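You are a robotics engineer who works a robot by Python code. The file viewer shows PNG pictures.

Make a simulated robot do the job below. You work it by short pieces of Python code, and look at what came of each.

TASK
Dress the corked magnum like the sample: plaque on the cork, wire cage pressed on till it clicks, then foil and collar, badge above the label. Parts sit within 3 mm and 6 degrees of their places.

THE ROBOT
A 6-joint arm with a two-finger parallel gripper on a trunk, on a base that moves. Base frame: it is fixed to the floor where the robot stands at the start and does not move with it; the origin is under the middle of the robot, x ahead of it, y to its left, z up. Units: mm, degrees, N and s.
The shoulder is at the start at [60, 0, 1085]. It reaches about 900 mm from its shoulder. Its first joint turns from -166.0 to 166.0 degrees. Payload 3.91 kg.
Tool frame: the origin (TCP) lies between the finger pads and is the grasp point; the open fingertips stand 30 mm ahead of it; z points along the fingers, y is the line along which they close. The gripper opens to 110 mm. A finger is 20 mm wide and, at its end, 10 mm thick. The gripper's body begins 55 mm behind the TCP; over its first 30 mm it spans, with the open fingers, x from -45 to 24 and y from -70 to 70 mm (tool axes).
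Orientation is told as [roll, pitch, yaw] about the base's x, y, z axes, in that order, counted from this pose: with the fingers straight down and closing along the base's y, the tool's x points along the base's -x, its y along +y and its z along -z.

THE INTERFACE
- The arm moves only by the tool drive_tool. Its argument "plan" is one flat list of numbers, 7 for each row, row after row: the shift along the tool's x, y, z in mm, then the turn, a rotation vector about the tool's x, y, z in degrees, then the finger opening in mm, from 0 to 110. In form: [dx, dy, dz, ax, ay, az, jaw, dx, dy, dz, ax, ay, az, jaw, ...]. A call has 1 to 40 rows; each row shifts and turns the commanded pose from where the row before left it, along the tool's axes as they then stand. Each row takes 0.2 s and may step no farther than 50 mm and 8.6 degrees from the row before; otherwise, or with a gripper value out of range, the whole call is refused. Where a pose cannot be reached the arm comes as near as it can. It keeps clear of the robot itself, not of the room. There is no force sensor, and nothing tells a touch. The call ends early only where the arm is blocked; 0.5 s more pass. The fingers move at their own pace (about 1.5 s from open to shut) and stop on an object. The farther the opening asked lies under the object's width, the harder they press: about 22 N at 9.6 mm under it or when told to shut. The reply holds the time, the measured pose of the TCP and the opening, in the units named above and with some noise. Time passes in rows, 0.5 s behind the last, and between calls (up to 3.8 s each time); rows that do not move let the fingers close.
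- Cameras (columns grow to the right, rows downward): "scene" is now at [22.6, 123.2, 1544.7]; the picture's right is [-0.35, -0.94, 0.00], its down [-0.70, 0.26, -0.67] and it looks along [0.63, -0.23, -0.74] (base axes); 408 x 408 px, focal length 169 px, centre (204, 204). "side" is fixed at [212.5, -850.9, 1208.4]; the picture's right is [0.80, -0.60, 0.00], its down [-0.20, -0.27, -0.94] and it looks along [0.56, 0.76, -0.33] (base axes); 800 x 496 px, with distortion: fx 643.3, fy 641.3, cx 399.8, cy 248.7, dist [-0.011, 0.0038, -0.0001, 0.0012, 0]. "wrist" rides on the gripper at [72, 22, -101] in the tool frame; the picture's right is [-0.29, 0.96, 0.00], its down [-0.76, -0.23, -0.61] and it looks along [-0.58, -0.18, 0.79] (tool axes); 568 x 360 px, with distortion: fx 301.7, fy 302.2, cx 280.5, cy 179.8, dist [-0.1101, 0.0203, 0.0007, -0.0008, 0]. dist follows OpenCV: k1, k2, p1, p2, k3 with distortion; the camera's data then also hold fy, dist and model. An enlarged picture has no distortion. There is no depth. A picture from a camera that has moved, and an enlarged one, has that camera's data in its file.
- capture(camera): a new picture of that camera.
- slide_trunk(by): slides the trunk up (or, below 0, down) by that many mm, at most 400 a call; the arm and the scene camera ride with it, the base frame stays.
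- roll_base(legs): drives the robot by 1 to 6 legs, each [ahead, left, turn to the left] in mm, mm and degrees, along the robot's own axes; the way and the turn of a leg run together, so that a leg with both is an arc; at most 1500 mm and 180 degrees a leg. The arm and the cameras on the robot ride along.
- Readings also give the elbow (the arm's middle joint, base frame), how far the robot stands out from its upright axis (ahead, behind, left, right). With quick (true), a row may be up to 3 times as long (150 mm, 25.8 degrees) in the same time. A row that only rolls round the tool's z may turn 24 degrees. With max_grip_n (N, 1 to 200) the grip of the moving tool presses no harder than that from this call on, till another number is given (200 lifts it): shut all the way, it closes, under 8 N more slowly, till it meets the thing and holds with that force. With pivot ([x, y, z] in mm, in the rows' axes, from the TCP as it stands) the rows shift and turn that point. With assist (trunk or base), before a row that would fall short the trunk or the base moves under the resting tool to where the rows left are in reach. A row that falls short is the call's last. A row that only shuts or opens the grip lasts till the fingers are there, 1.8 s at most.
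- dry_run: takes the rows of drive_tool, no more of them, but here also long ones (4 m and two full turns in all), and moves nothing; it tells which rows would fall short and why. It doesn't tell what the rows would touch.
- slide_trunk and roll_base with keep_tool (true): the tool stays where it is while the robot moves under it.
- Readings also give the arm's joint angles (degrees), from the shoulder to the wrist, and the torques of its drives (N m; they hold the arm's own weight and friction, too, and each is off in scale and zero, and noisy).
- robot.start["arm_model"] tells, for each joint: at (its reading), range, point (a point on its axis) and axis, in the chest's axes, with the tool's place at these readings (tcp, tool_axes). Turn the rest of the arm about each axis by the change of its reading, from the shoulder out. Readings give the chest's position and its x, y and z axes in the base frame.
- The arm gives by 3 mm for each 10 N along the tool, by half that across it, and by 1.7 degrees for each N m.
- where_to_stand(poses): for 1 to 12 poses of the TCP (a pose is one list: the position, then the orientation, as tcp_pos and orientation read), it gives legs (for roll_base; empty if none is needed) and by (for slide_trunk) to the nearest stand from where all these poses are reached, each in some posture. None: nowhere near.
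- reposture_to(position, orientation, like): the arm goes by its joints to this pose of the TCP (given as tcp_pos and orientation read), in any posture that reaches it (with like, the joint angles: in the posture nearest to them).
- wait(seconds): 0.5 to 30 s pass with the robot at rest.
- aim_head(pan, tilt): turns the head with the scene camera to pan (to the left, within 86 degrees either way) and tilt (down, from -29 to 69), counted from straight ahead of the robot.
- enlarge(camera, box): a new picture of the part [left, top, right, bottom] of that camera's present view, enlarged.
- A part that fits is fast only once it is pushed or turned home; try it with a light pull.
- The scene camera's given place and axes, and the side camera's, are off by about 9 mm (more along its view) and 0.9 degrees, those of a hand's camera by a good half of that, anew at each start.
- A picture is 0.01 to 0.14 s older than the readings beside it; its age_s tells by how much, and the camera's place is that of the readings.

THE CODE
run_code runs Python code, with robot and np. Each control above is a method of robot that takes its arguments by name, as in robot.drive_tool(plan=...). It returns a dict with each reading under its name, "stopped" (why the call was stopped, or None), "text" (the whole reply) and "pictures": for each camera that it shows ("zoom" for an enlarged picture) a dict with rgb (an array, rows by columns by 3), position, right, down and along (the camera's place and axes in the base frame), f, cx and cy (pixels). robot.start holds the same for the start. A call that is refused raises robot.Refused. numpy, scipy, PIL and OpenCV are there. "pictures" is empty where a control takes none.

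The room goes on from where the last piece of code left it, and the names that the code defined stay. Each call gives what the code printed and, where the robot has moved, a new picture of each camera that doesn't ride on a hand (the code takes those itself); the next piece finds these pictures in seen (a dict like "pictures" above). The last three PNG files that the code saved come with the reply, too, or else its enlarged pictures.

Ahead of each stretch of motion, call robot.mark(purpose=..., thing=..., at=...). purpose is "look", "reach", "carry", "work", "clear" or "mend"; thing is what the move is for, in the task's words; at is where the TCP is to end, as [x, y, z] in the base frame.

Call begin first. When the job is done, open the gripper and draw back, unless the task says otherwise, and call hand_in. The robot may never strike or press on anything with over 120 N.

Request:
begin()

```text
The code runs in /workdir/runs/start0.
t: 0.0
tcp_pos: [403.8, 9.5, 1063.6]
orientation: [0.0, -0.1, 0.0]
width: 110.1
joint angles: [-1.4, 13.7, 0.0, 102.9, 0.0, 63.5, 1.4]
joint torques: [1.26, -10.65, -0.15, -7.29, 0.23, 0.14, 0.06]
elbow: [117.5, 2.0, 1445.1]
trunk travel left (down, up): [-525.0, 65.0]
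robot x, y, heading: [1.9, -0.5, 0.0]
stands out: [449.0, 296.0, 296.0, 296.0]
chest position: [0.4, -0.2, 1084.7]
chest axes: [[1.0, 0.0, -0.0004], [0.0, 1.0, -0.0005], [0.0004, 0.0005, 1.0]]
head pan, tilt: [-20.3, 47.9]
at 0 s; pictures: scene, side
```

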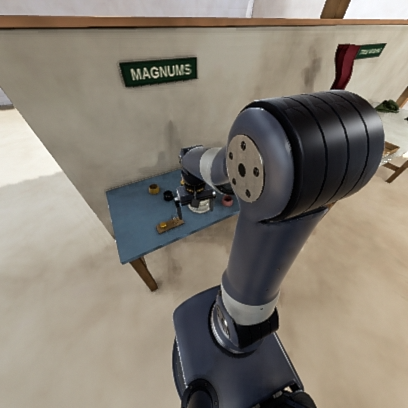

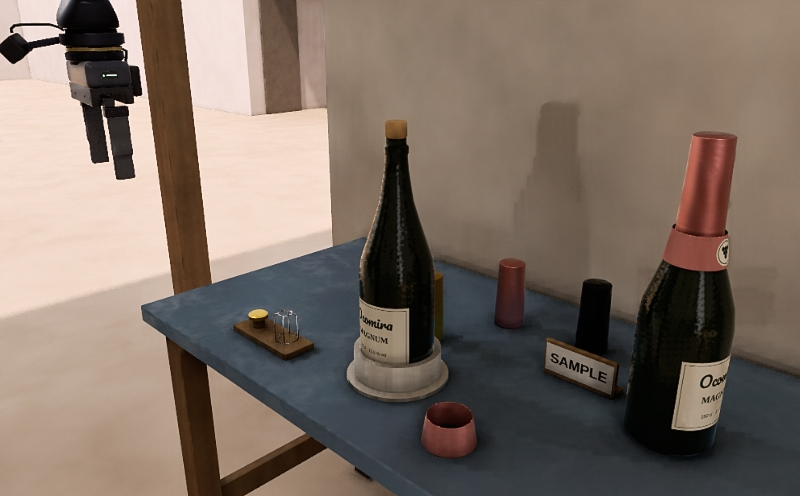

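```python
import pprint
s=robot.start
pprint.pprint({k:v for k,v in s.items() if k not in('pictures','text')})
for k,p in s['pictures'].items(): print(k,{a:b for a,b in p.items() if a!='rgb'})
from PIL import Image
def save(p,name,scale=1):
    im=Image.fromarray(np.asarray(p['rgb'] if isinstance(p,dict) else p).astype('uint8'))
    if scale!=1: im=im.resize((int(im.width*scale),int(im.height*scale)),Image.LANCZOS)
    im.save(name)
r=robot.enlarge(camera='side',box=[220,270,340,380]); z1=r['pictures']['zoom']; save(z1,'a.png'); print({a:b for a,b in z1.items() if a!='rgb'}, z1['rgb'].shape)
r=robot.enlarge(camera='scene',box=[100,140,260,280]); z2=r['pictures']['zoom']; save(z2,'b.png')
r=robot.capture(camera='wrist'); w0=r['pictures']['wrist']; save(w0,'c.png',2); print({a:b for a,b in w0.items() if a!='rgb'})
```

```text
{'arm_model': {'at': [-1.4, 13.67, 0.0, 102.87, -0.01, 63.45, 1.41],
               'axis': [[0.0004, 0.0005, -1.0],
                        [-0.0245, 0.9997, 0.0004],
                        [0.0, 0.0, 0.0],
                        [-0.0245, 0.9997, 0.0004],
                        [0.8945, 0.0221, -0.4465],
                        [-0.0245, 0.9997, 0.0003],
                        [0.0004, 0.0004, -1.0]],
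               'point': [[59.7, -0.4, -165.4],
                         [59.6, -0.5, 0.2],
                         [85.4, 0.1, 106.3],
                         [116.3, 0.7, 361.0],
                         [199.1, 2.8, 286.1],
                         [403.5, 7.8, 184.1],
                         [403.5, 7.9, 114.1]],
               'range': [[-164.0, 164.0],
                         [-84.0, 118.0],
                         [0.0, 0.0],
                         [2.0, 152.0],
                         [-164.0, 164.0],
                         [-115.0, 115.0],
                         [-172.0, 172.0]],
               'slides': [False, False, False, False, False, False, False],
               'tcp': [403.6, 7.9, -20.9],
               'tool_axes': [[-1.0, 0.0, -0.0004],
                             [0.0, 1.0, 0.0004],
                             [0.0004, 0.0004, -1.0]]},
 'chest axes': [[1.0, 0.0, -0.0004],
                [0.0, 1.0, -0.0005],
                [0.0004, 0.0005, 1.0]],
 'chest position': [0.4, -0.2, 1084.7],
 'elbow': [117.5, 2.0, 1445.1],
 'head pan, tilt': [-20.3, 47.9],
 'joint angles': [-1.4, 13.7, 0.0, 102.9, 0.0, 63.5, 1.4],
 'joint torques': [1.26, -10.65, -0.15, -7.29, 0.23, 0.14, 0.06],
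 'orientation': [0.0, -0.1, 0.0],
 'robot x, y, heading': [1.9, -0.5, 0.0],
 'stands out': [449.0, 296.0, 296.0, 296.0],
 'stopped': None,
 't': 0.0,
 'tcp_pos': [403.8, 9.5, 1063.6],
 'trunk travel left (down, up)': [-525.0, 65.0],
 'width': 110.1}
scene {'position': array([  22.6,  123.2, 1544.7]), 'right': array([-3.465e-01, -9.380e-01,  6.000e-04]), 'down': array([-0.6961,  0.2567, -0.6705]), 'along': array([ 0.6288, -0.2327, -0.7419]), 'f': 169.4, 'cx': 204.0, 'cy': 204.0, 'age_s': 0.03}
wrist {'position': array([ 332.9,   31. , 1164.4]), 'right': array([ 2.901e-01,  9.570e-01, -4.000e-04]), 'down': array([ 0.7604, -0.2303,  0.6074]), 'along': array([ 0.5811, -0.1764, -0.7944]), 'f': 301.7, 'cx': 280.5, 'cy': 179.8, 'fy': 302.2, 'dist': array([-0.1101,  0.0203,  0.0007, -0.0008,  0.    ]), 'model': 'radial', 'age_s': 0.014}
side {'position': array([ 212.5, -850.9, 1208.4]), 'right': array([ 0.8027, -0.5963,  0.    ]), 'down': array([-0.1991, -0.268 , -0.9426]), 'along': array([ 0.5621,  0.7567, -0.3338]), 'f': 643.3, 'cx': 399.8, 'cy': 248.7, 'fy': 641.3, 'dist': array([-0.011 ,  0.0038, -0.0001,  0.0012,  0.    ]), 'model': 'radial', 'age_s': 0.087}
{'position': array([ 212.5, -850.9, 1208.4]), 'right': array([ 0.8027, -0.5963,  0.    ]), 'down': array([-0.1991, -0.268 , -0.9426]), 'along': array([ 0.5621,  0.7567, -0.3338]), 'f': 2902.9, 'cx': 941.5, 'cy': -96.5, 'age_s': 0.087} (499, 800, 3)
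{'position': array([ 332.9,   31. , 1164.4]), 'right': array([ 2.901e-01,  9.570e-01, -4.000e-04]), 'down': array([ 0.7604, -0.2303,  0.6074]), 'along': array([ 0.5811, -0.1764, -0.7944]), 'f': 301.7, 'cx': 280.5, 'cy': 179.8, 'fy': 302.2, 'dist': array([-0.1101,  0.0203,  0.0007, -0.0008,  0.    ]), 'model': 'radial', 'age_s': 0.014}
at 0 s; pictures: a.png, b.png, c.png
```

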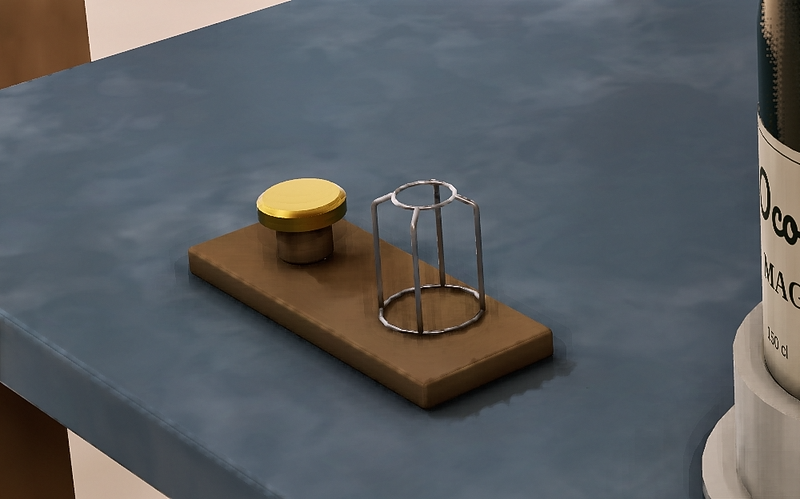

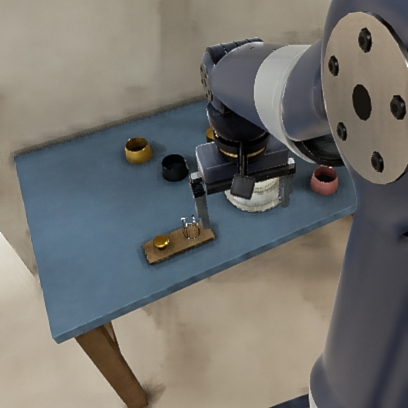

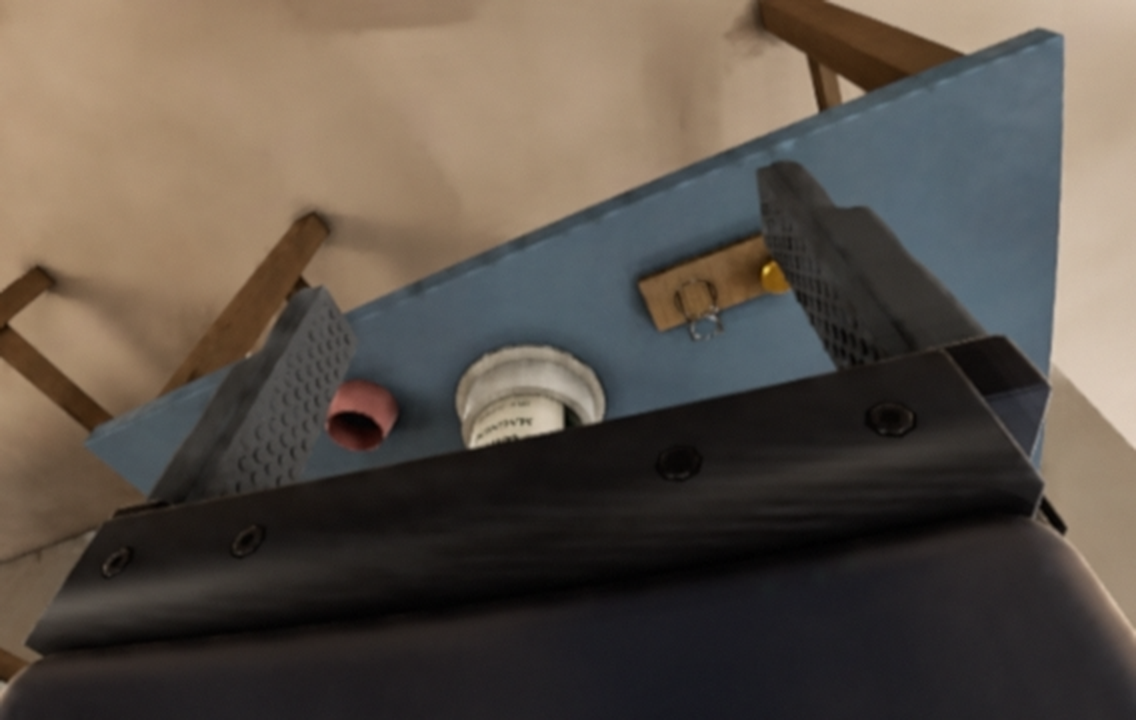

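```python
def zoom(cam,box,name=None):
    r=robot.enlarge(camera=cam,box=box); z=r['pictures']['zoom']
    if name: save(z,name)
    return z
z3=zoom('side',[600,120,800,300],'a.png')
z4=zoom('side',[330,110,470,200],'b.png')
z5=zoom('side',[320,300,560,470],'c.png')
```

```text
at 0 s; pictures: a.png, b.png, c.png
```

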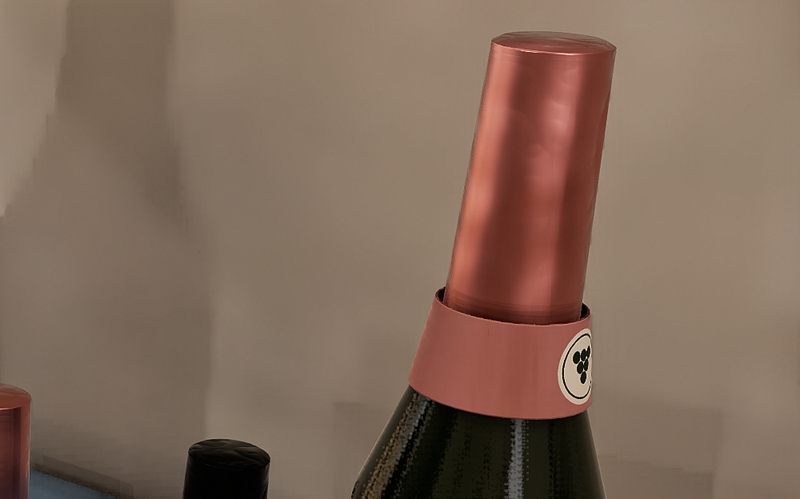

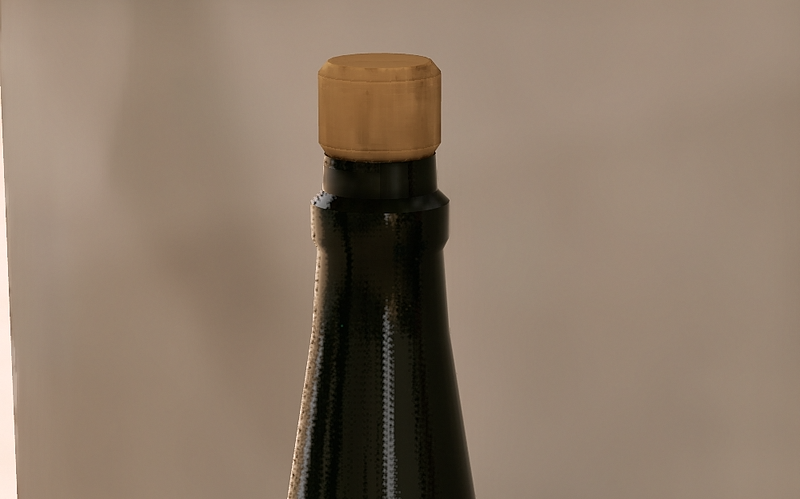

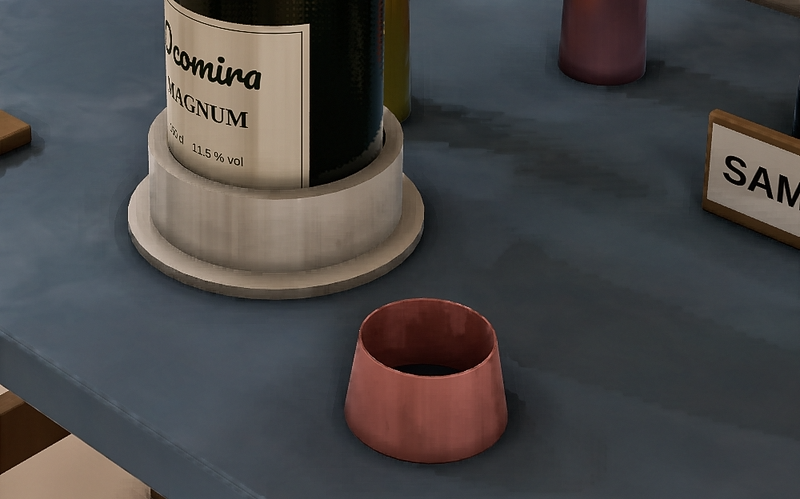

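```python
z6=zoom('side',[420,240,640,370],'a.png')
z7=zoom('scene',[195,170,263,238],'b.png')
z8=zoom('wrist',[130,150,330,260],'c.png')
```

```text
at 0 s; pictures: a.png, b.png, c.png
```

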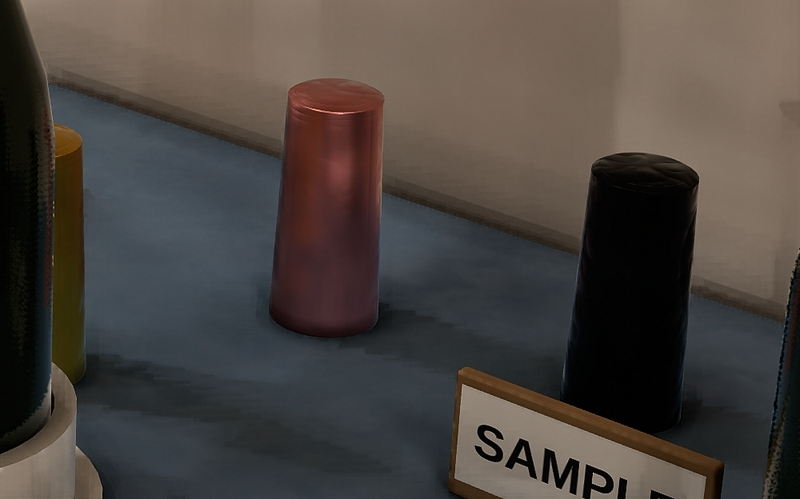

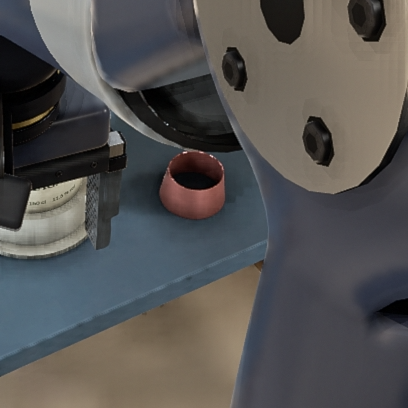

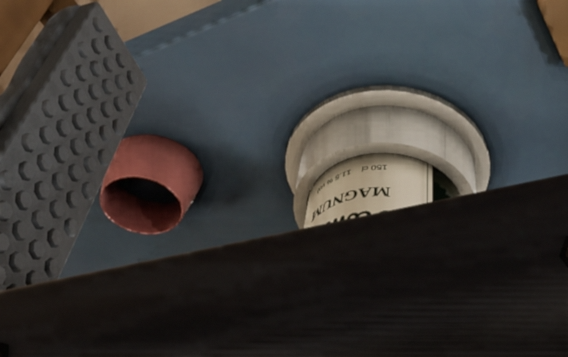

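```python
import cv2
from scipy.spatial.transform import Rotation as Rot
from scipy.optimize import least_squares
def camR(p): return np.array([p['right'],p['down'],p['along']],float)
def ray(p,uv):
    fx=p['f']; fy=p.get('fy',fx)
    K=np.array([[fx,0,p['cx']],[0,fy,p['cy']],[0,0,1.]])
    d=np.array(p.get('dist',np.zeros(5)),float)
    x=cv2.undistortPoints(np.array([[uv]],float),K,d)[0,0]
    v=camR(p).T@np.array([x[0],x[1],1.]); return np.array(p['position'],float),v/np.linalg.norm(v)
def proj(p,P):
    P=np.atleast_2d(np.array(P,float)); c=(P-p['position'])@camR(p).T
    x=c[:,0]/c[:,2]; y=c[:,1]/c[:,2]
    if 'dist' in p:
        k1,k2,p1,p2,k3=p['dist']; r2=x*x+y*y; g=1+k1*r2+k2*r2*r2+k3*r2**3
        x,y=x*g+2*p1*x*y+p2*(r2+2*x*x), y*g+p1*(r2+2*y*y)+2*p2*x*y
    return np.stack([p['f']*x+p['cx'],p.get('fy',p['f'])*y+p['cy']],1)
def tri(obs):
    A=np.zeros((3,3));b=np.zeros(3);rs=[ray(p,uv) for p,uv in obs]
    for o,v in rs:
        M=np.eye(3)-np.outer(v,v);A+=M;b+=M@o
    X=np.linalg.solve(A,b)
    return X,[round(float(np.linalg.norm(np.cross(X-o,v))),1) for o,v in rs]
def atz(p,uv,z):
    o,v=ray(p,uv); return o+v*(z-o[2])/v[2]
np.set_printoptions(precision=1,suppress=True,linewidth=150)
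S0=s['pictures']['side']; C0=s['pictures']['scene']
print('plaque',tri([(z1,(302,194)),(z2,(162,240)),(w0,(388,138))]))
print('cage top',tri([(z1,(424,194)),(z2,(189,221)),(w0,(353,162))]))
print('collar top',tri([(z5,(428,337)),(z7,(195,171)),(z8,(141,205))]))
print('table corner',tri([(S0,(141,306)),(z2,(54,337)),(w0,(531,18))]))
print('board corner',tri([(z1,(426,384)),(z2,(215,237)),(w0,(320,141))]))
z9=zoom('side',[0,0,220,200],'a.png')
z10=zoom('scene',[140,175,208,243],'b.png')
z11=zoom('wrist',[300,100,420,190],'c.png')
```

```text
plaque (array([637.2, 140.3, 718.4]), [5.1, 14.9, 10.4])
cage top (array([655.3,  70.9, 738.5]), [3.5, 13.4, 10.2])
collar top (array([ 701.2, -303.4,  716. ]), [1.2, 12.5, 11.6])
table corner (array([504.1, 397. , 676.5]), [10.1, 16.0, 7.0])
board corner (array([627.2,  21.8, 688.6]), [3.5, 12.4, 9.0])
at 0 s; pictures: a.png, b.png, c.png
```

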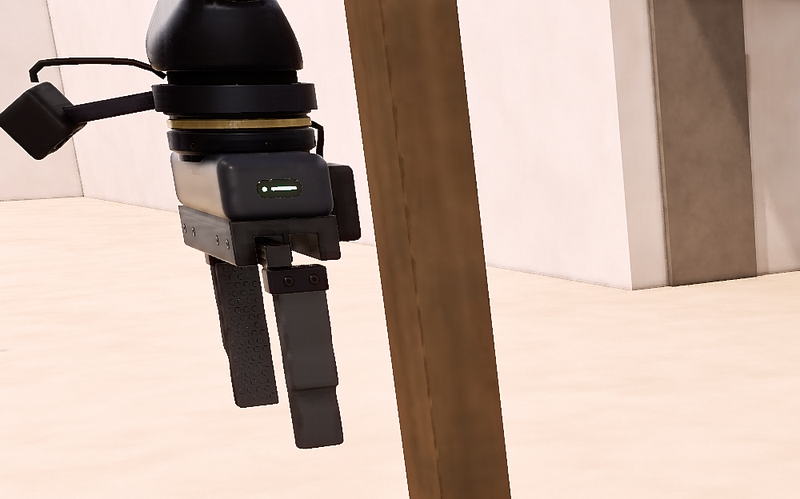

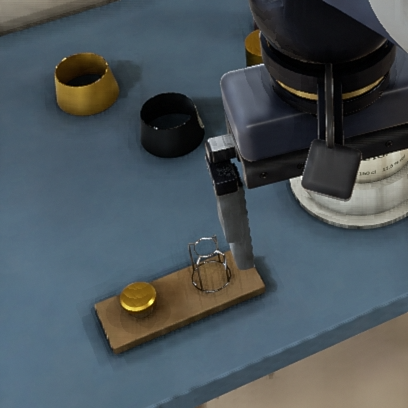

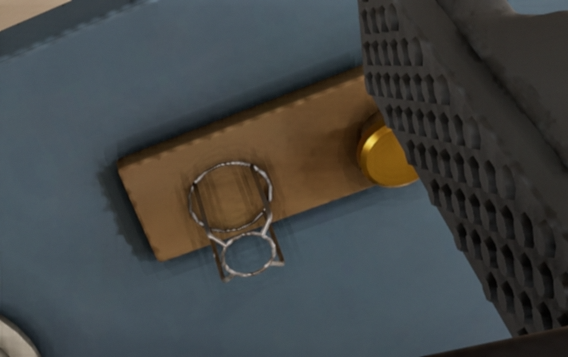

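```python
print(atz(S0,(397,378),680), atz(S0,(510,322),677), atz(S0,(449,446),677), atz(S0,(672,435),677), atz(S0,(592,348),677))
print('wall',atz(S0,(366,238),677),atz(S0,(800,389),677),'edge',atz(S0,(141,306),677),atz(S0,(428,495),677))
g1=zoom('side',[60,120,193,202],'a.png')
g2=zoom('wrist',[350,60,445,120],'b.png')
g3=zoom('wrist',[115,130,210,190],'c.png')
```

```text
[ 735.3 -139.6  680. ] [1027. -100.  677.] [ 691.2 -315.7  677. ] [ 950.1 -478.5  677. ] [1066.4 -256.2  677. ]
wall [1086.7  473.1  677. ] [1213.8 -530.2  677. ] edge [492.4 385.7 677. ] [ 609.8 -372.   677. ]
at 0 s; pictures: a.png, b.png, c.png
```

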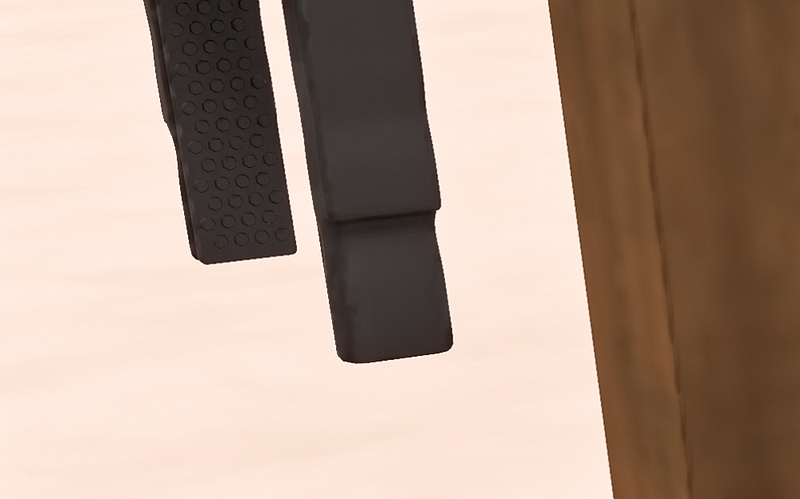

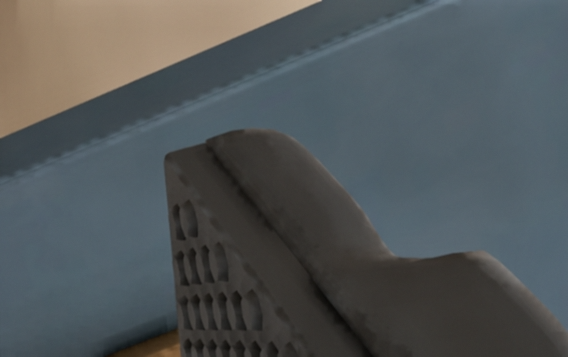

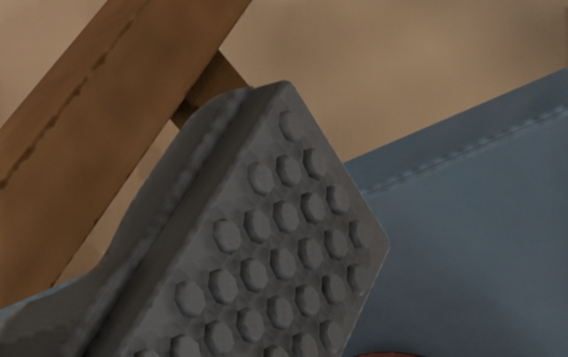

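```python
R0=np.diag([-1.,1,-1])
def Rof(o): return Rot.from_euler('xyz',o,degrees=True).as_matrix()@R0
def ori(R): return Rot.from_matrix(R@R0.T).as_euler('xyz',degrees=True)
def pose(r): return np.array(r['tcp_pos'],float),Rof(r['orientation'])
P,R=pose(s)
def T(pts,P,R): return np.atleast_2d(pts)@R.T+P
cor=np.array([[10,55,30],[-10,55,30],[10,-55,30],[-10,-55,30],[10,-65,30],[-10,-65,30]],float)
for nm,g in (('g1',g1),('g2',g2),('g3',g3),('z10',z10)):
    print(nm,proj(g,T(cor,P,R)).round(0).tolist(), g['f'])
print(R.T@(w0['position']-P), R.T@camR(w0).T)
rs=[robot.capture(camera='wrist') for i in range(8)]
print(rs[0].keys()); print(rs[0]['text'])
for r in rs: print(r.get('tcp_pos'),r.get('orientation'),r['pictures']['wrist']['position'])
```

```text
g1 [[236.0, 251.0], [331.0, 240.0], [368.0, 341.0], [471.0, 328.0], [382.0, 351.0], [485.0, 337.0]] 3833.2
g2 [[233.0, 184.0], [250.0, 396.0], [-970.0, 519.0], [-871.0, 682.0], [-1065.0, 545.0], [-959.0, 704.0]] 1634.6
g3 [[1604.0, -226.0], [1621.0, -6.0], [350.0, 122.0], [454.0, 292.0], [252.0, 149.0], [361.0, 316.0]] 1702.9
z10 [[264.0, 286.0], [255.0, 262.0], [430.0, 238.0], [418.0, 215.0], [444.0, 234.0], [432.0, 211.0]] 1016.3
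[  70.7   21.5 -100.9] [[-0.3 -0.8 -0.6]
 [ 1.  -0.2 -0.2]
 [ 0.  -0.6  0.8]]
dict_keys(['stopped', 'text', 'taken', 'pictures'])
taken
None None [ 332.9   31.  1164.4]
None None [ 332.9   31.  1164.4]
None None [ 332.9   31.  1164.4]
None None [ 332.9   31.  1164.4]
None None [ 332.9   31.  1164.4]
None None [ 332.9   31.  1164.4]
None None [ 332.9   31.  1164.4]
None None [ 332.9   31.  1164.4]
at 0 s; pictures: none, as the robot has not moved
```

```python
print('legs',atz(w0,(380,5),0),atz(w0,(157,107),0),atz(w0,(20,135),0), atz(C0,(155,291),0))
for z in (850,900): print('chest',atz(C0,(174,310),z),atz(C0,(219,286),z),atz(C0,(178,370),z))
def onaxis(p,uv,xy):
    o,v=ray(p,uv); t=(np.array(xy)-o[:2])@v[:2]/(v[:2]@v[:2]); X=o+t*v
    d=np.array([v[1],-v[0]])/np.linalg.norm(v[:2])
    return round(float((X[:2]-xy)@d),1),round(float(X[2]),1)
B=np.array([737.,-137])
for nm,uv in dict(corktopL=(328,62),corktopR=(433,62),corkL=(318,76),corkR=(441,76),corkbL=(319,145),corkbR=(441,145),nL=(324,170),nR=(437,170),lipL=(311,205),lipR=(450,205),lipL2=(312,240),lipR2=(449,240),n2L=(316,255),n2R=(444,255),n3L=(288,497),n3R=(471,497)).items(): print(nm,onaxis(z4,uv,B))
Sx=np.array([950.,-478])
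for nm,uv in dict(ftL=(492,40),ftR=(616,47),fbL=(444,300),fbR=(583,312),ctL=(436,295),ctR=(591,309),cbL=(409,385),cbR=(592,405)).items(): print('sample',nm,onaxis(z3,uv,Sx))
for nm,uv in dict(tL=(288,94),tR=(384,99),bL=(270,310),bR=(379,316)).items(): print('foil',nm,onaxis(z6,uv,np.array([1027.,-100])))
for nm,uv in dict(tL=(359,335),tR=(498,339),bL=(345,413),bR=(508,419)).items(): print('collar',nm,onaxis(z5,uv,np.array([693.,-313])))
h1=zoom('side',[210,280,343,362],'a.png')
h2=zoom('side',[330,290,463,372],'b.png')
h3=zoom('side',[620,340,800,470],'c.png')
```

```text
legs [551.2 327.8   0. ] [ 667.6 -611.3    0. ] [  574.4 -1323.8     0. ] [550.8 365.6   0. ]
chest [174.9 179.4 850. ] [192.7  -1.5 850. ] [ 22.5 204.  850. ]
chest [163.9 175.4 900. ] [180.5   7.4 900. ] [ 22.5 198.2 900. ]
corktopL (-13.0, 1080.1)
corktopR (13.0, 1080.1)
corkL (-15.4, 1076.7)
corkR (15.0, 1076.6)
corkbL (-15.3, 1059.6)
corkbR (15.0, 1059.6)
nL (-14.1, 1053.4)
nR (14.1, 1053.4)
lipL (-17.4, 1044.6)
lipR (17.4, 1044.6)
lipL2 (-17.3, 1035.8)
lipR2 (17.1, 1035.8)
n2L (-16.3, 1032.0)
n2R (15.9, 1032.0)
n3L (-24.0, 969.2)
n3R (23.1, 969.1)
sample ftL (-30.8, 1084.2)
sample ftR (16.2, 1084.7)
sample fbL (-34.2, 968.5)
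sample fbR (21.3, 970.7)
sample ctL (-37.8, 970.4)
sample ctR (24.1, 972.5)
sample cbL (-43.5, 926.8)
sample cbR (31.2, 929.6)
foil tL (-25.9, 795.0)
foil tR (21.2, 795.6)
foil bL (-29.0, 675.5)
foil bR (26.3, 677.1)
collar tL (-30.9, 723.2)
collar tR (30.9, 724.8)
collar bL (-36.7, 681.8)
collar bR (37.0, 683.4)
at 0 s; pictures: a.png, b.png, c.png
```

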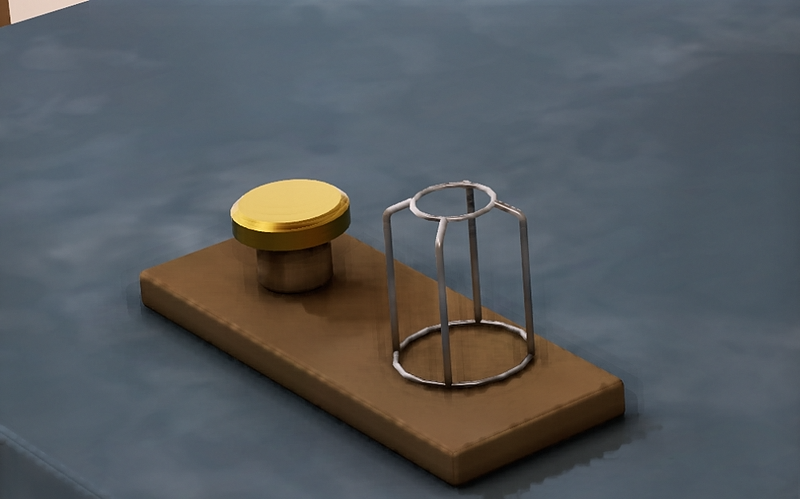

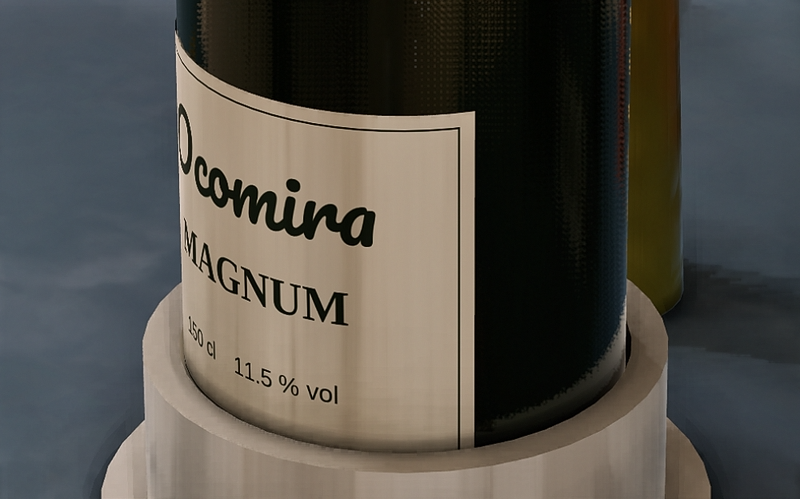

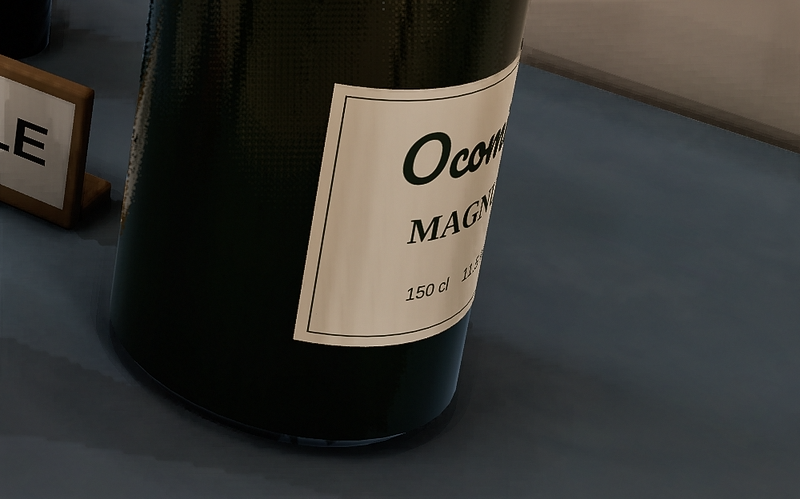

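```python
am=s['arm_model']; JI=[0,1,3,4,5,6]
AX=np.array(am['axis'])[JI]; PT=np.array(am['point'])[JI]; Q0=np.array(am['at'])[JI]; RG=np.array(am['range'])[JI]
AX=AX/np.linalg.norm(AX,axis=1)[:,None]
def fk(q,chest):
    cp,cR=chest; Rm=np.eye(3); t=np.zeros(3); pts=[]
    for i in range(6):
        pts.append(cR@(Rm@PT[i]+t)+cp)
        Ri=Rot.from_rotvec(AX[i]*np.radians(q[i]-Q0[i])).as_matrix()
        t=Rm@(PT[i]-Ri@PT[i])+t; Rm=Rm@Ri
    return cR@(Rm@np.array(am['tcp'])+t)+cp, cR@Rm@np.array(am['tool_axes']).T, np.array(pts)
def ik(P,R,chest,q0):
    def f(q):
        p,r,_=fk(q,chest); return np.r_[p-P,200*Rot.from_matrix(r@R.T).as_rotvec()]
    o=least_squares(f,np.clip(q0,RG[:,0]+.1,RG[:,1]-.1),bounds=(RG[:,0],RG[:,1])); return o.x,np.linalg.norm(o.fun)
def Rz(a): return Rot.from_euler('z',a,degrees=True).as_matrix()
def Ry(a): return Rot.from_euler('y',a,degrees=True).as_matrix()
def Rtool(yaw,tilt=0): 
    # camera stands at azimuth yaw+180; tilt>0: fingers point to azimuth yaw (camera below), tilt<0: camera above
    return Rz(yaw)@Ry(-tilt)@R0
def segdist(a,b,c,d):
    t=np.linspace(0,1,25)[:,None]; A=a+t*(b-a); Bq=c+t*(d-c)
    return np.linalg.norm(A[:,None]-Bq[None],axis=2).min()
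poses={'plaque':([637,140,736],Rtool(10)),'cork':([737,-137,1100],Rtool(30)),'cage':([655,71,725],Rtool(45)),
'foil':([1027,-100,775],Rtool(-15,25)),'foilup':([737,-137,1205],Rtool(-15,25)),'foildn':([737,-137,1067],Rtool(-15,25)),
'foil0':([1027,-100,775],Rtool(-15,0)),
'collar':([698,-322,715],Rtool(-90,-47)),'collarup':([737,-122,1140],Rtool(90,-47)),'collardn':([737,-122,968],Rtool(90,-47)),
'collarB':([698,-322,715],Rtool(-60,-47)),'collarupB':([737,-122,1140],Rtool(120,-47)),'collardnB':([737,-122,968],Rtool(120,-47))}
for bx,by,cz in ((240,60,1085),(300,60,1085),(300,60,1150),(330,100,1120)):
    ch=(np.array([bx,by,cz]),np.eye(3)); print(bx,by,cz)
    for k,(P,R) in poses.items():
        q,e=ik(np.array(P,float),R,ch,Q0); _,_,pts=fk(q,ch)
        print('  ',k,q.round(0),round(e,1),'clear',round(segdist(pts[2],pts[4],np.array([737,-137,900]),np.array([737,-137,1085]))))
```

```text
240 60 1085
   plaque [-13.  63. 106.  -0.  11.   4.] 0.0 clear 294
   cork [ 24.  31.  73.  -0.  76. -54.] 0.0 clear 220
   cage [ -2.  65. 103.  -0.  12. -43.] 0.0 clear 224
   foil [12. 89. 25. -2. 41.  4.] 0.0 clear 101
   foilup [ 26.  14.  80.   5.  61. -13.] 0.0 clear 318
   foildn [ 26.  22.  95.   8.  38. -16.] 0.0 clear 189
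   foil0 [12. 98.  2. -0. 73.  3.] 37.6 clear 98
   collar [ 53. 108.   2.  27. 108.  36.] 3.0 clear 232
   collarup [  4.  26.  84. -50.  73. -77.] 0.0 clear 255
   collardn [  4.  43.  93. -59.  58. -54.] 0.0 clear 166
   collarB [ 47. 107.   2.  10. 112.  14.] 25.7 clear 189
   collarupB [  8.  16.  98. -53.  46. -97.] 0.0 clear 254
   collardnB [  8.  36. 107. -86.  35. -54.] 0.0 clear 165
300 60 1085
   plaque [-16.  63. 116.  -1.   1.   7.] 0.0 clear 294
   cork [ 27.  23.  84.  -0.  73. -57.] 0.0 clear 220
   cage [ -2.  65. 114.  -1.   1. -42.] 0.0 clear 220
   foil [13. 78. 49. -2. 28.  3.] 0.0 clear 111
   foilup [ 31.   6.  89.   7.  61. -18.] 0.0 clear 318
   foildn [ 31.  15. 105.  11.  37. -23.] 0.0 clear 189
   foil0 [13. 95.  8. -0. 77.  2.] 0.0 clear 104
   collar [58. 98. 25. 23. 98. 27.] 0.0 clear 213
   collarup [  5.  18.  96. -51.  71. -75.] 0.0 clear 255
   collardn [  5.  37. 105. -63.  55. -48.] 0.0 clear 166
   collarB [ 51. 107.   5.   7. 115.   9.] 0.0 clear 170
   collarupB [ 10.   7. 108. -53.  45. -97.] 0.0 clear 254
   collardnB [ 10.  31. 118. -96.  34. -44.] 0.0 clear 165
300 60 1150
   plaque [-16.  75. 109.   0.  -4.   6.] 0.0 clear 294
   cork [ 28.  27.  90.  -0.  62. -57.] 0.0 clear 220
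   cage [ -2.  77. 107.   0.  -4. -43.] 0.0 clear 217
   foil [13. 87. 43. -2. 25.  3.] 0.0 clear 114
   foilup [ 31.   9.  97.   9.  50. -20.] 0.0 clear 318
   foildn [ 31.  22. 109.  16.  25. -28.] 0.0 clear 189
   foil0 [ 13. 103.   2.  -0.  74.   2.] 5.7 clear 103
   collar [ 58. 112.   6.  24. 103.  29.] 0.0 clear 213
   collarup [  5.  24. 101. -54.  64. -66.] 0.0 clear 255
   collardn [  5.  47. 105. -70.  51. -37.] 0.0 clear 166
   collarB [ 51. 113.   2.   7. 108.   9.] 15.9 clear 170
   collarupB [ 10.  14. 114. -66.  38. -80.] 0.0 clear 254
   collardnB [  10.   43.  118. -112.   37.  -24.] 0.0 clear 165
330 100 1120
   plaque [ -9.  71. 118.   0.  -9.  -1.] 0.0 clear 290
   cork [ 34.  24.  89.  -0.  67. -64.] 0.0 clear 220
   cage [  6.  72. 115.   0.  -7. -51.] 0.0 clear 210
   foil [18. 80. 52.  3. 23. -5.] 0.0 clear 129
   foilup [ 39.   7.  94.  12.  56. -29.] 0.0 clear 318
   foildn [ 39.  18. 108.  19.  32. -38.] 0.0 clear 189
   foil0 [17. 93. 18. -0. 69. -2.] 0.0 clear 124
   collar [ 62. 111.   2.  21. 108.  27.] 1.9 clear 194
   collarup [ 12.  17. 103. -54.  62. -73.] 0.0 clear 255
   collardn [ 12.  41. 110. -74.  48. -40.] 0.0 clear 166
   collarB [ 55. 110.   2.   4. 111.   5.] 16.9 clear 150
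   collarupB [ 19.   8. 115. -60.  34. -94.] 0.0 clear 254
   collardnB [  19.   36.  122. -118.   33.  -26.] 0.0 clear 165
at 0 s; pictures: none, as the robot has not moved
```

```python
def online(p,uv,a,d):
    o,v=ray(p,uv); A=np.array([d,-v]).T; t=np.linalg.lstsq(A,o-a,rcond=None)[0]; X=a+t[0]*d
    return X,np.linalg.norm(X-(o+t[1]*v))
e=np.array([117.5,2,1445.1]); d=np.array([-0.0245,0.9997,0])
print(online(C0,(243,168),e,d),online(C0,(368,138),e,d))
print('gold foil',atz(z6,(85,372),677),atz(z6,(82,135),795),atz(z10,(247,40),795))
print('gold collar',atz(z10,(80,68),719),'black collar',atz(z10,(167,108),719))
k1=zoom('scene',[95,165,163,233],'a.png')
k2=zoom('scene',[100,225,168,293],'b.png')
k3=zoom('wrist',[470,0,565,60],'c.png')
k4=zoom('wrist',[220,165,315,225]); k5=zoom('wrist',[140,175,235,235]); k6=zoom('wrist',[10,190,105,250]); k7=zoom('wrist',[310,115,405,175])
k8=zoom('scene',[170,165,238,233])
```

```text
(array([ 116.4,   48.4, 1445.1]), np.float64(14.393831973098145)) (array([ 120.2, -110.2, 1445.1]), np.float64(12.622681848800585))
gold foil [883.6 -76.9 677. ] [890.6 -62.3 795. ] [902.7 -37.5 795. ]
gold collar [1011.6  149.1  719. ] black collar [906.8  65.2 719. ]
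at 0 s; pictures: a.png, b.png, c.png
```

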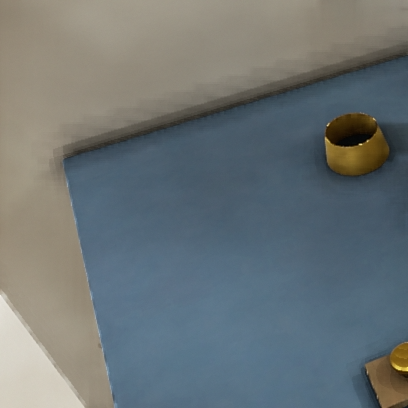

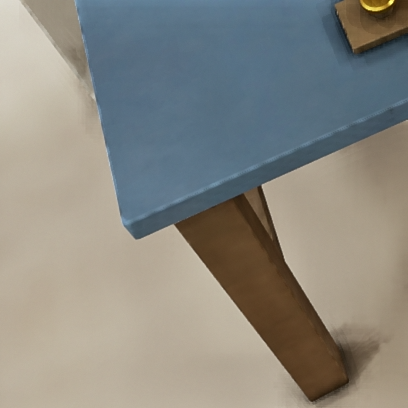

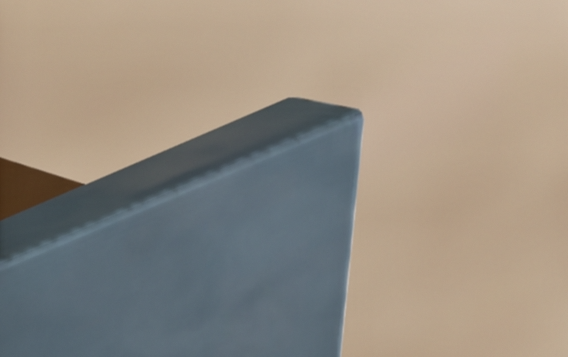

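```python
from PIL import ImageDraw
def overlay(p,items,name,scale=1,crop=None):
    im=Image.fromarray(np.asarray(p['rgb']).astype('uint8'))
    x0,y0=0,0
    if crop: im=im.crop(crop); x0,y0=crop[:2]
    im=im.resize((int(im.width*scale),int(im.height*scale)),Image.LANCZOS); d=ImageDraw.Draw(im)
    for pts,col in items:
        for u,v in proj(p,pts):
            u=(u-x0+.5)*scale-.5; v=(v-y0+.5)*scale-.5
            d.ellipse([u-1,v-1,u+1,v+1],fill=col)
    im.save(name)
def circ(c,r,n=48,R=np.eye(3)):
    a=np.linspace(0,2*np.pi,n,endpoint=False); return np.array(c,float)+(np.stack([r*np.cos(a),r*np.sin(a),0*a],1))@R.T
zb=zoom('scene',[140,258,290,408])
overlay(zb,[(circ([2,0,100],296,120),'red'),(circ([2,0,300],296,120),'lime')],'a.png',2)
```

```text
at 0 s; pictures: a.png
```

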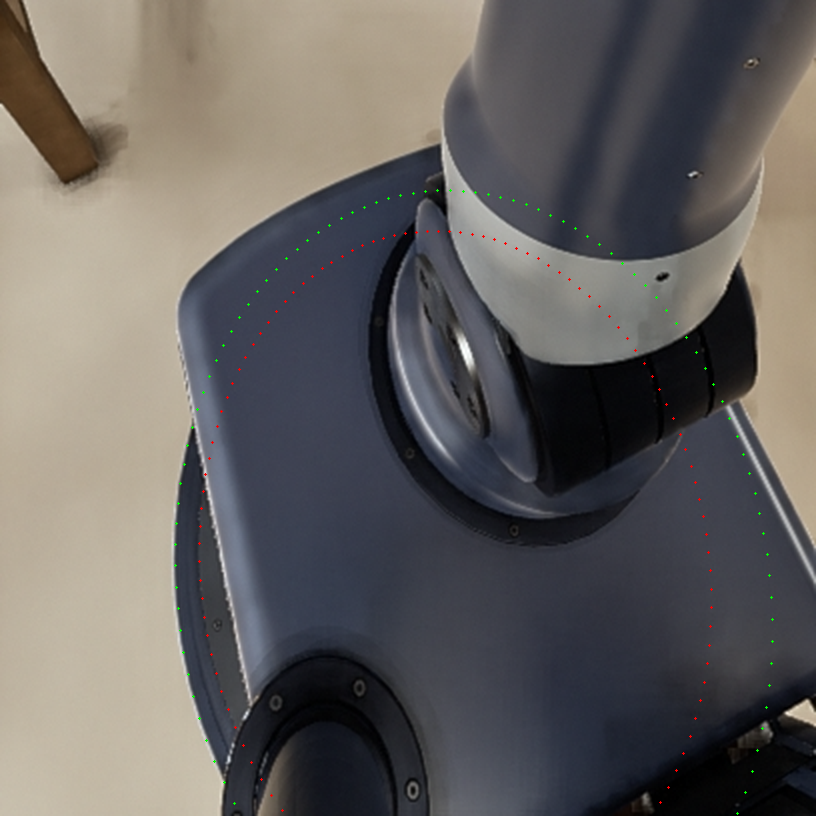

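```python
LOG=[]
def show(r):
    print({k:r[k] for k in ('t','stopped','tcp_pos','orientation','width','joint angles','joint torques','robot x, y, heading','chest position') if k in r})
    LOG.append(r); return r
robot.mark(purpose='reach',thing='plaque',at=[682,80,1064])
r1=show(robot.roll_base(legs=[[278,70,0]]))
w1=robot.capture(camera='wrist')['pictures']['wrist']; save(w1,'a.png',2)
print({a:b for a,b in w1.items() if a!='rgb'})
```

```text
{'t': 2.2, 'stopped': None, 'tcp_pos': [676.3, 81.0, 1063.2], 'orientation': [-0.1, 0.0, 0.1], 'width': 110.1, 'joint angles': [-1.4, 13.7, 0.0, 102.9, 0.0, 63.5, 1.5], 'joint torques': [1.24, -10.07, 0.02, -6.93, 0.18, 0.21, 0.06], 'robot x, y, heading': [269.5, 69.3, -0.1], 'chest position': [274.0, 70.5, 1084.7]}
{'position': array([ 606.2,  101.6, 1163.5]), 'right': array([ 0.3,  1. , -0. ]), 'down': array([ 0.8, -0.2,  0.6]), 'along': array([ 0.6, -0.2, -0.8]), 'f': 301.7, 'cx': 280.5, 'cy': 179.8, 'fy': 302.2, 'dist': array([-0.1,  0. ,  0. , -0. ,  0. ]), 'model': 'radial', 'age_s': 0.03}
at 2 s; pictures: scene, side, a.png
```

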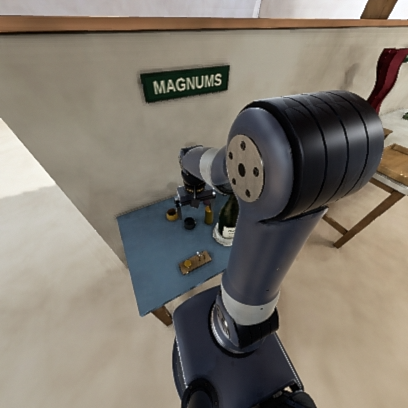

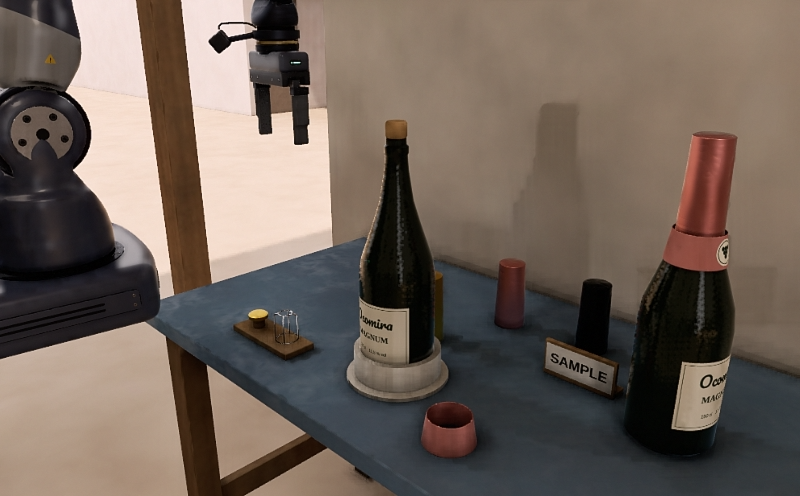

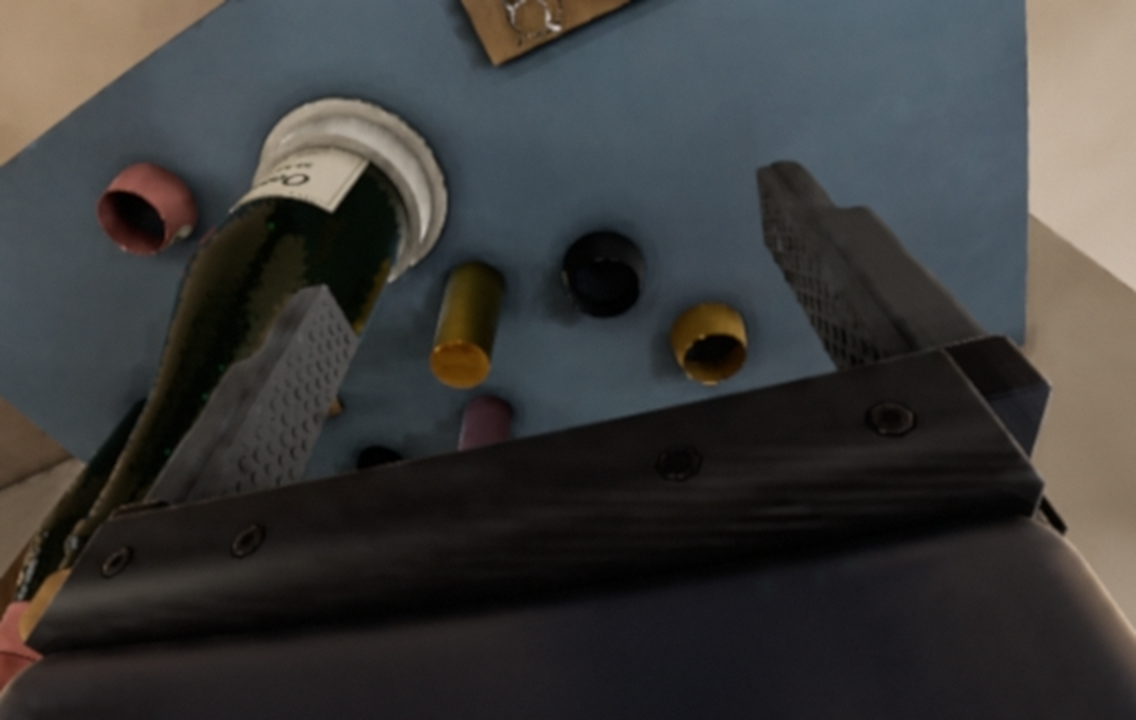

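```python
np.set_printoptions(precision=2,suppress=True,linewidth=150)
m1=zoom('wrist',[28,75,123,135],'a.png')
m2=zoom('wrist',[105,40,235,130],'b.png')
m3=zoom('side',[215,70,348,152],'c.png')
m4=zoom('wrist',[215,0,320,60]); m5=zoom('wrist',[200,120,320,200]); m6=zoom('wrist',[270,110,400,195])
```

```text
at 2 s; pictures: a.png, b.png, c.png
```

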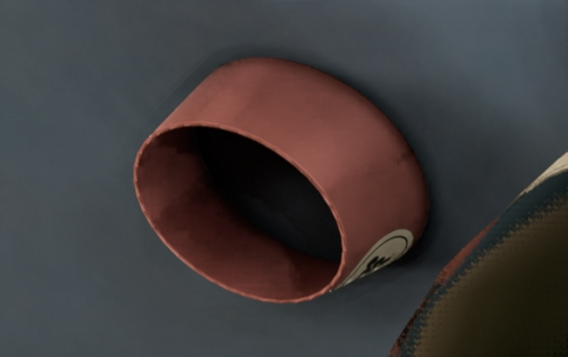

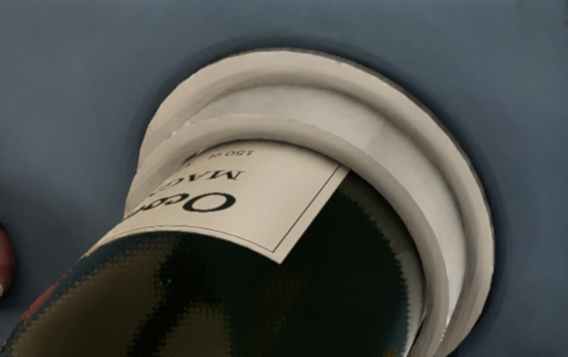

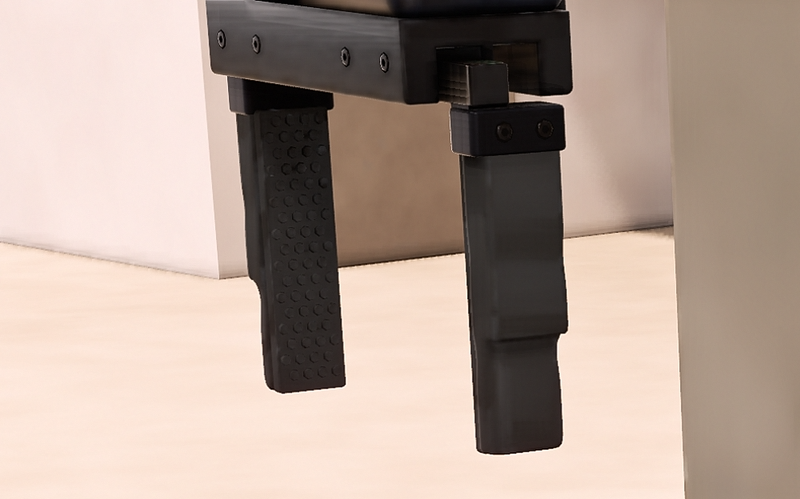

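```python
n1=zoom('scene',[162,225,230,293],'a.png')
n2=zoom('scene',[180,185,248,253],'b.png')
save(m5,'c.png')
```

```text
at 2 s; pictures: a.png, b.png, c.png
```

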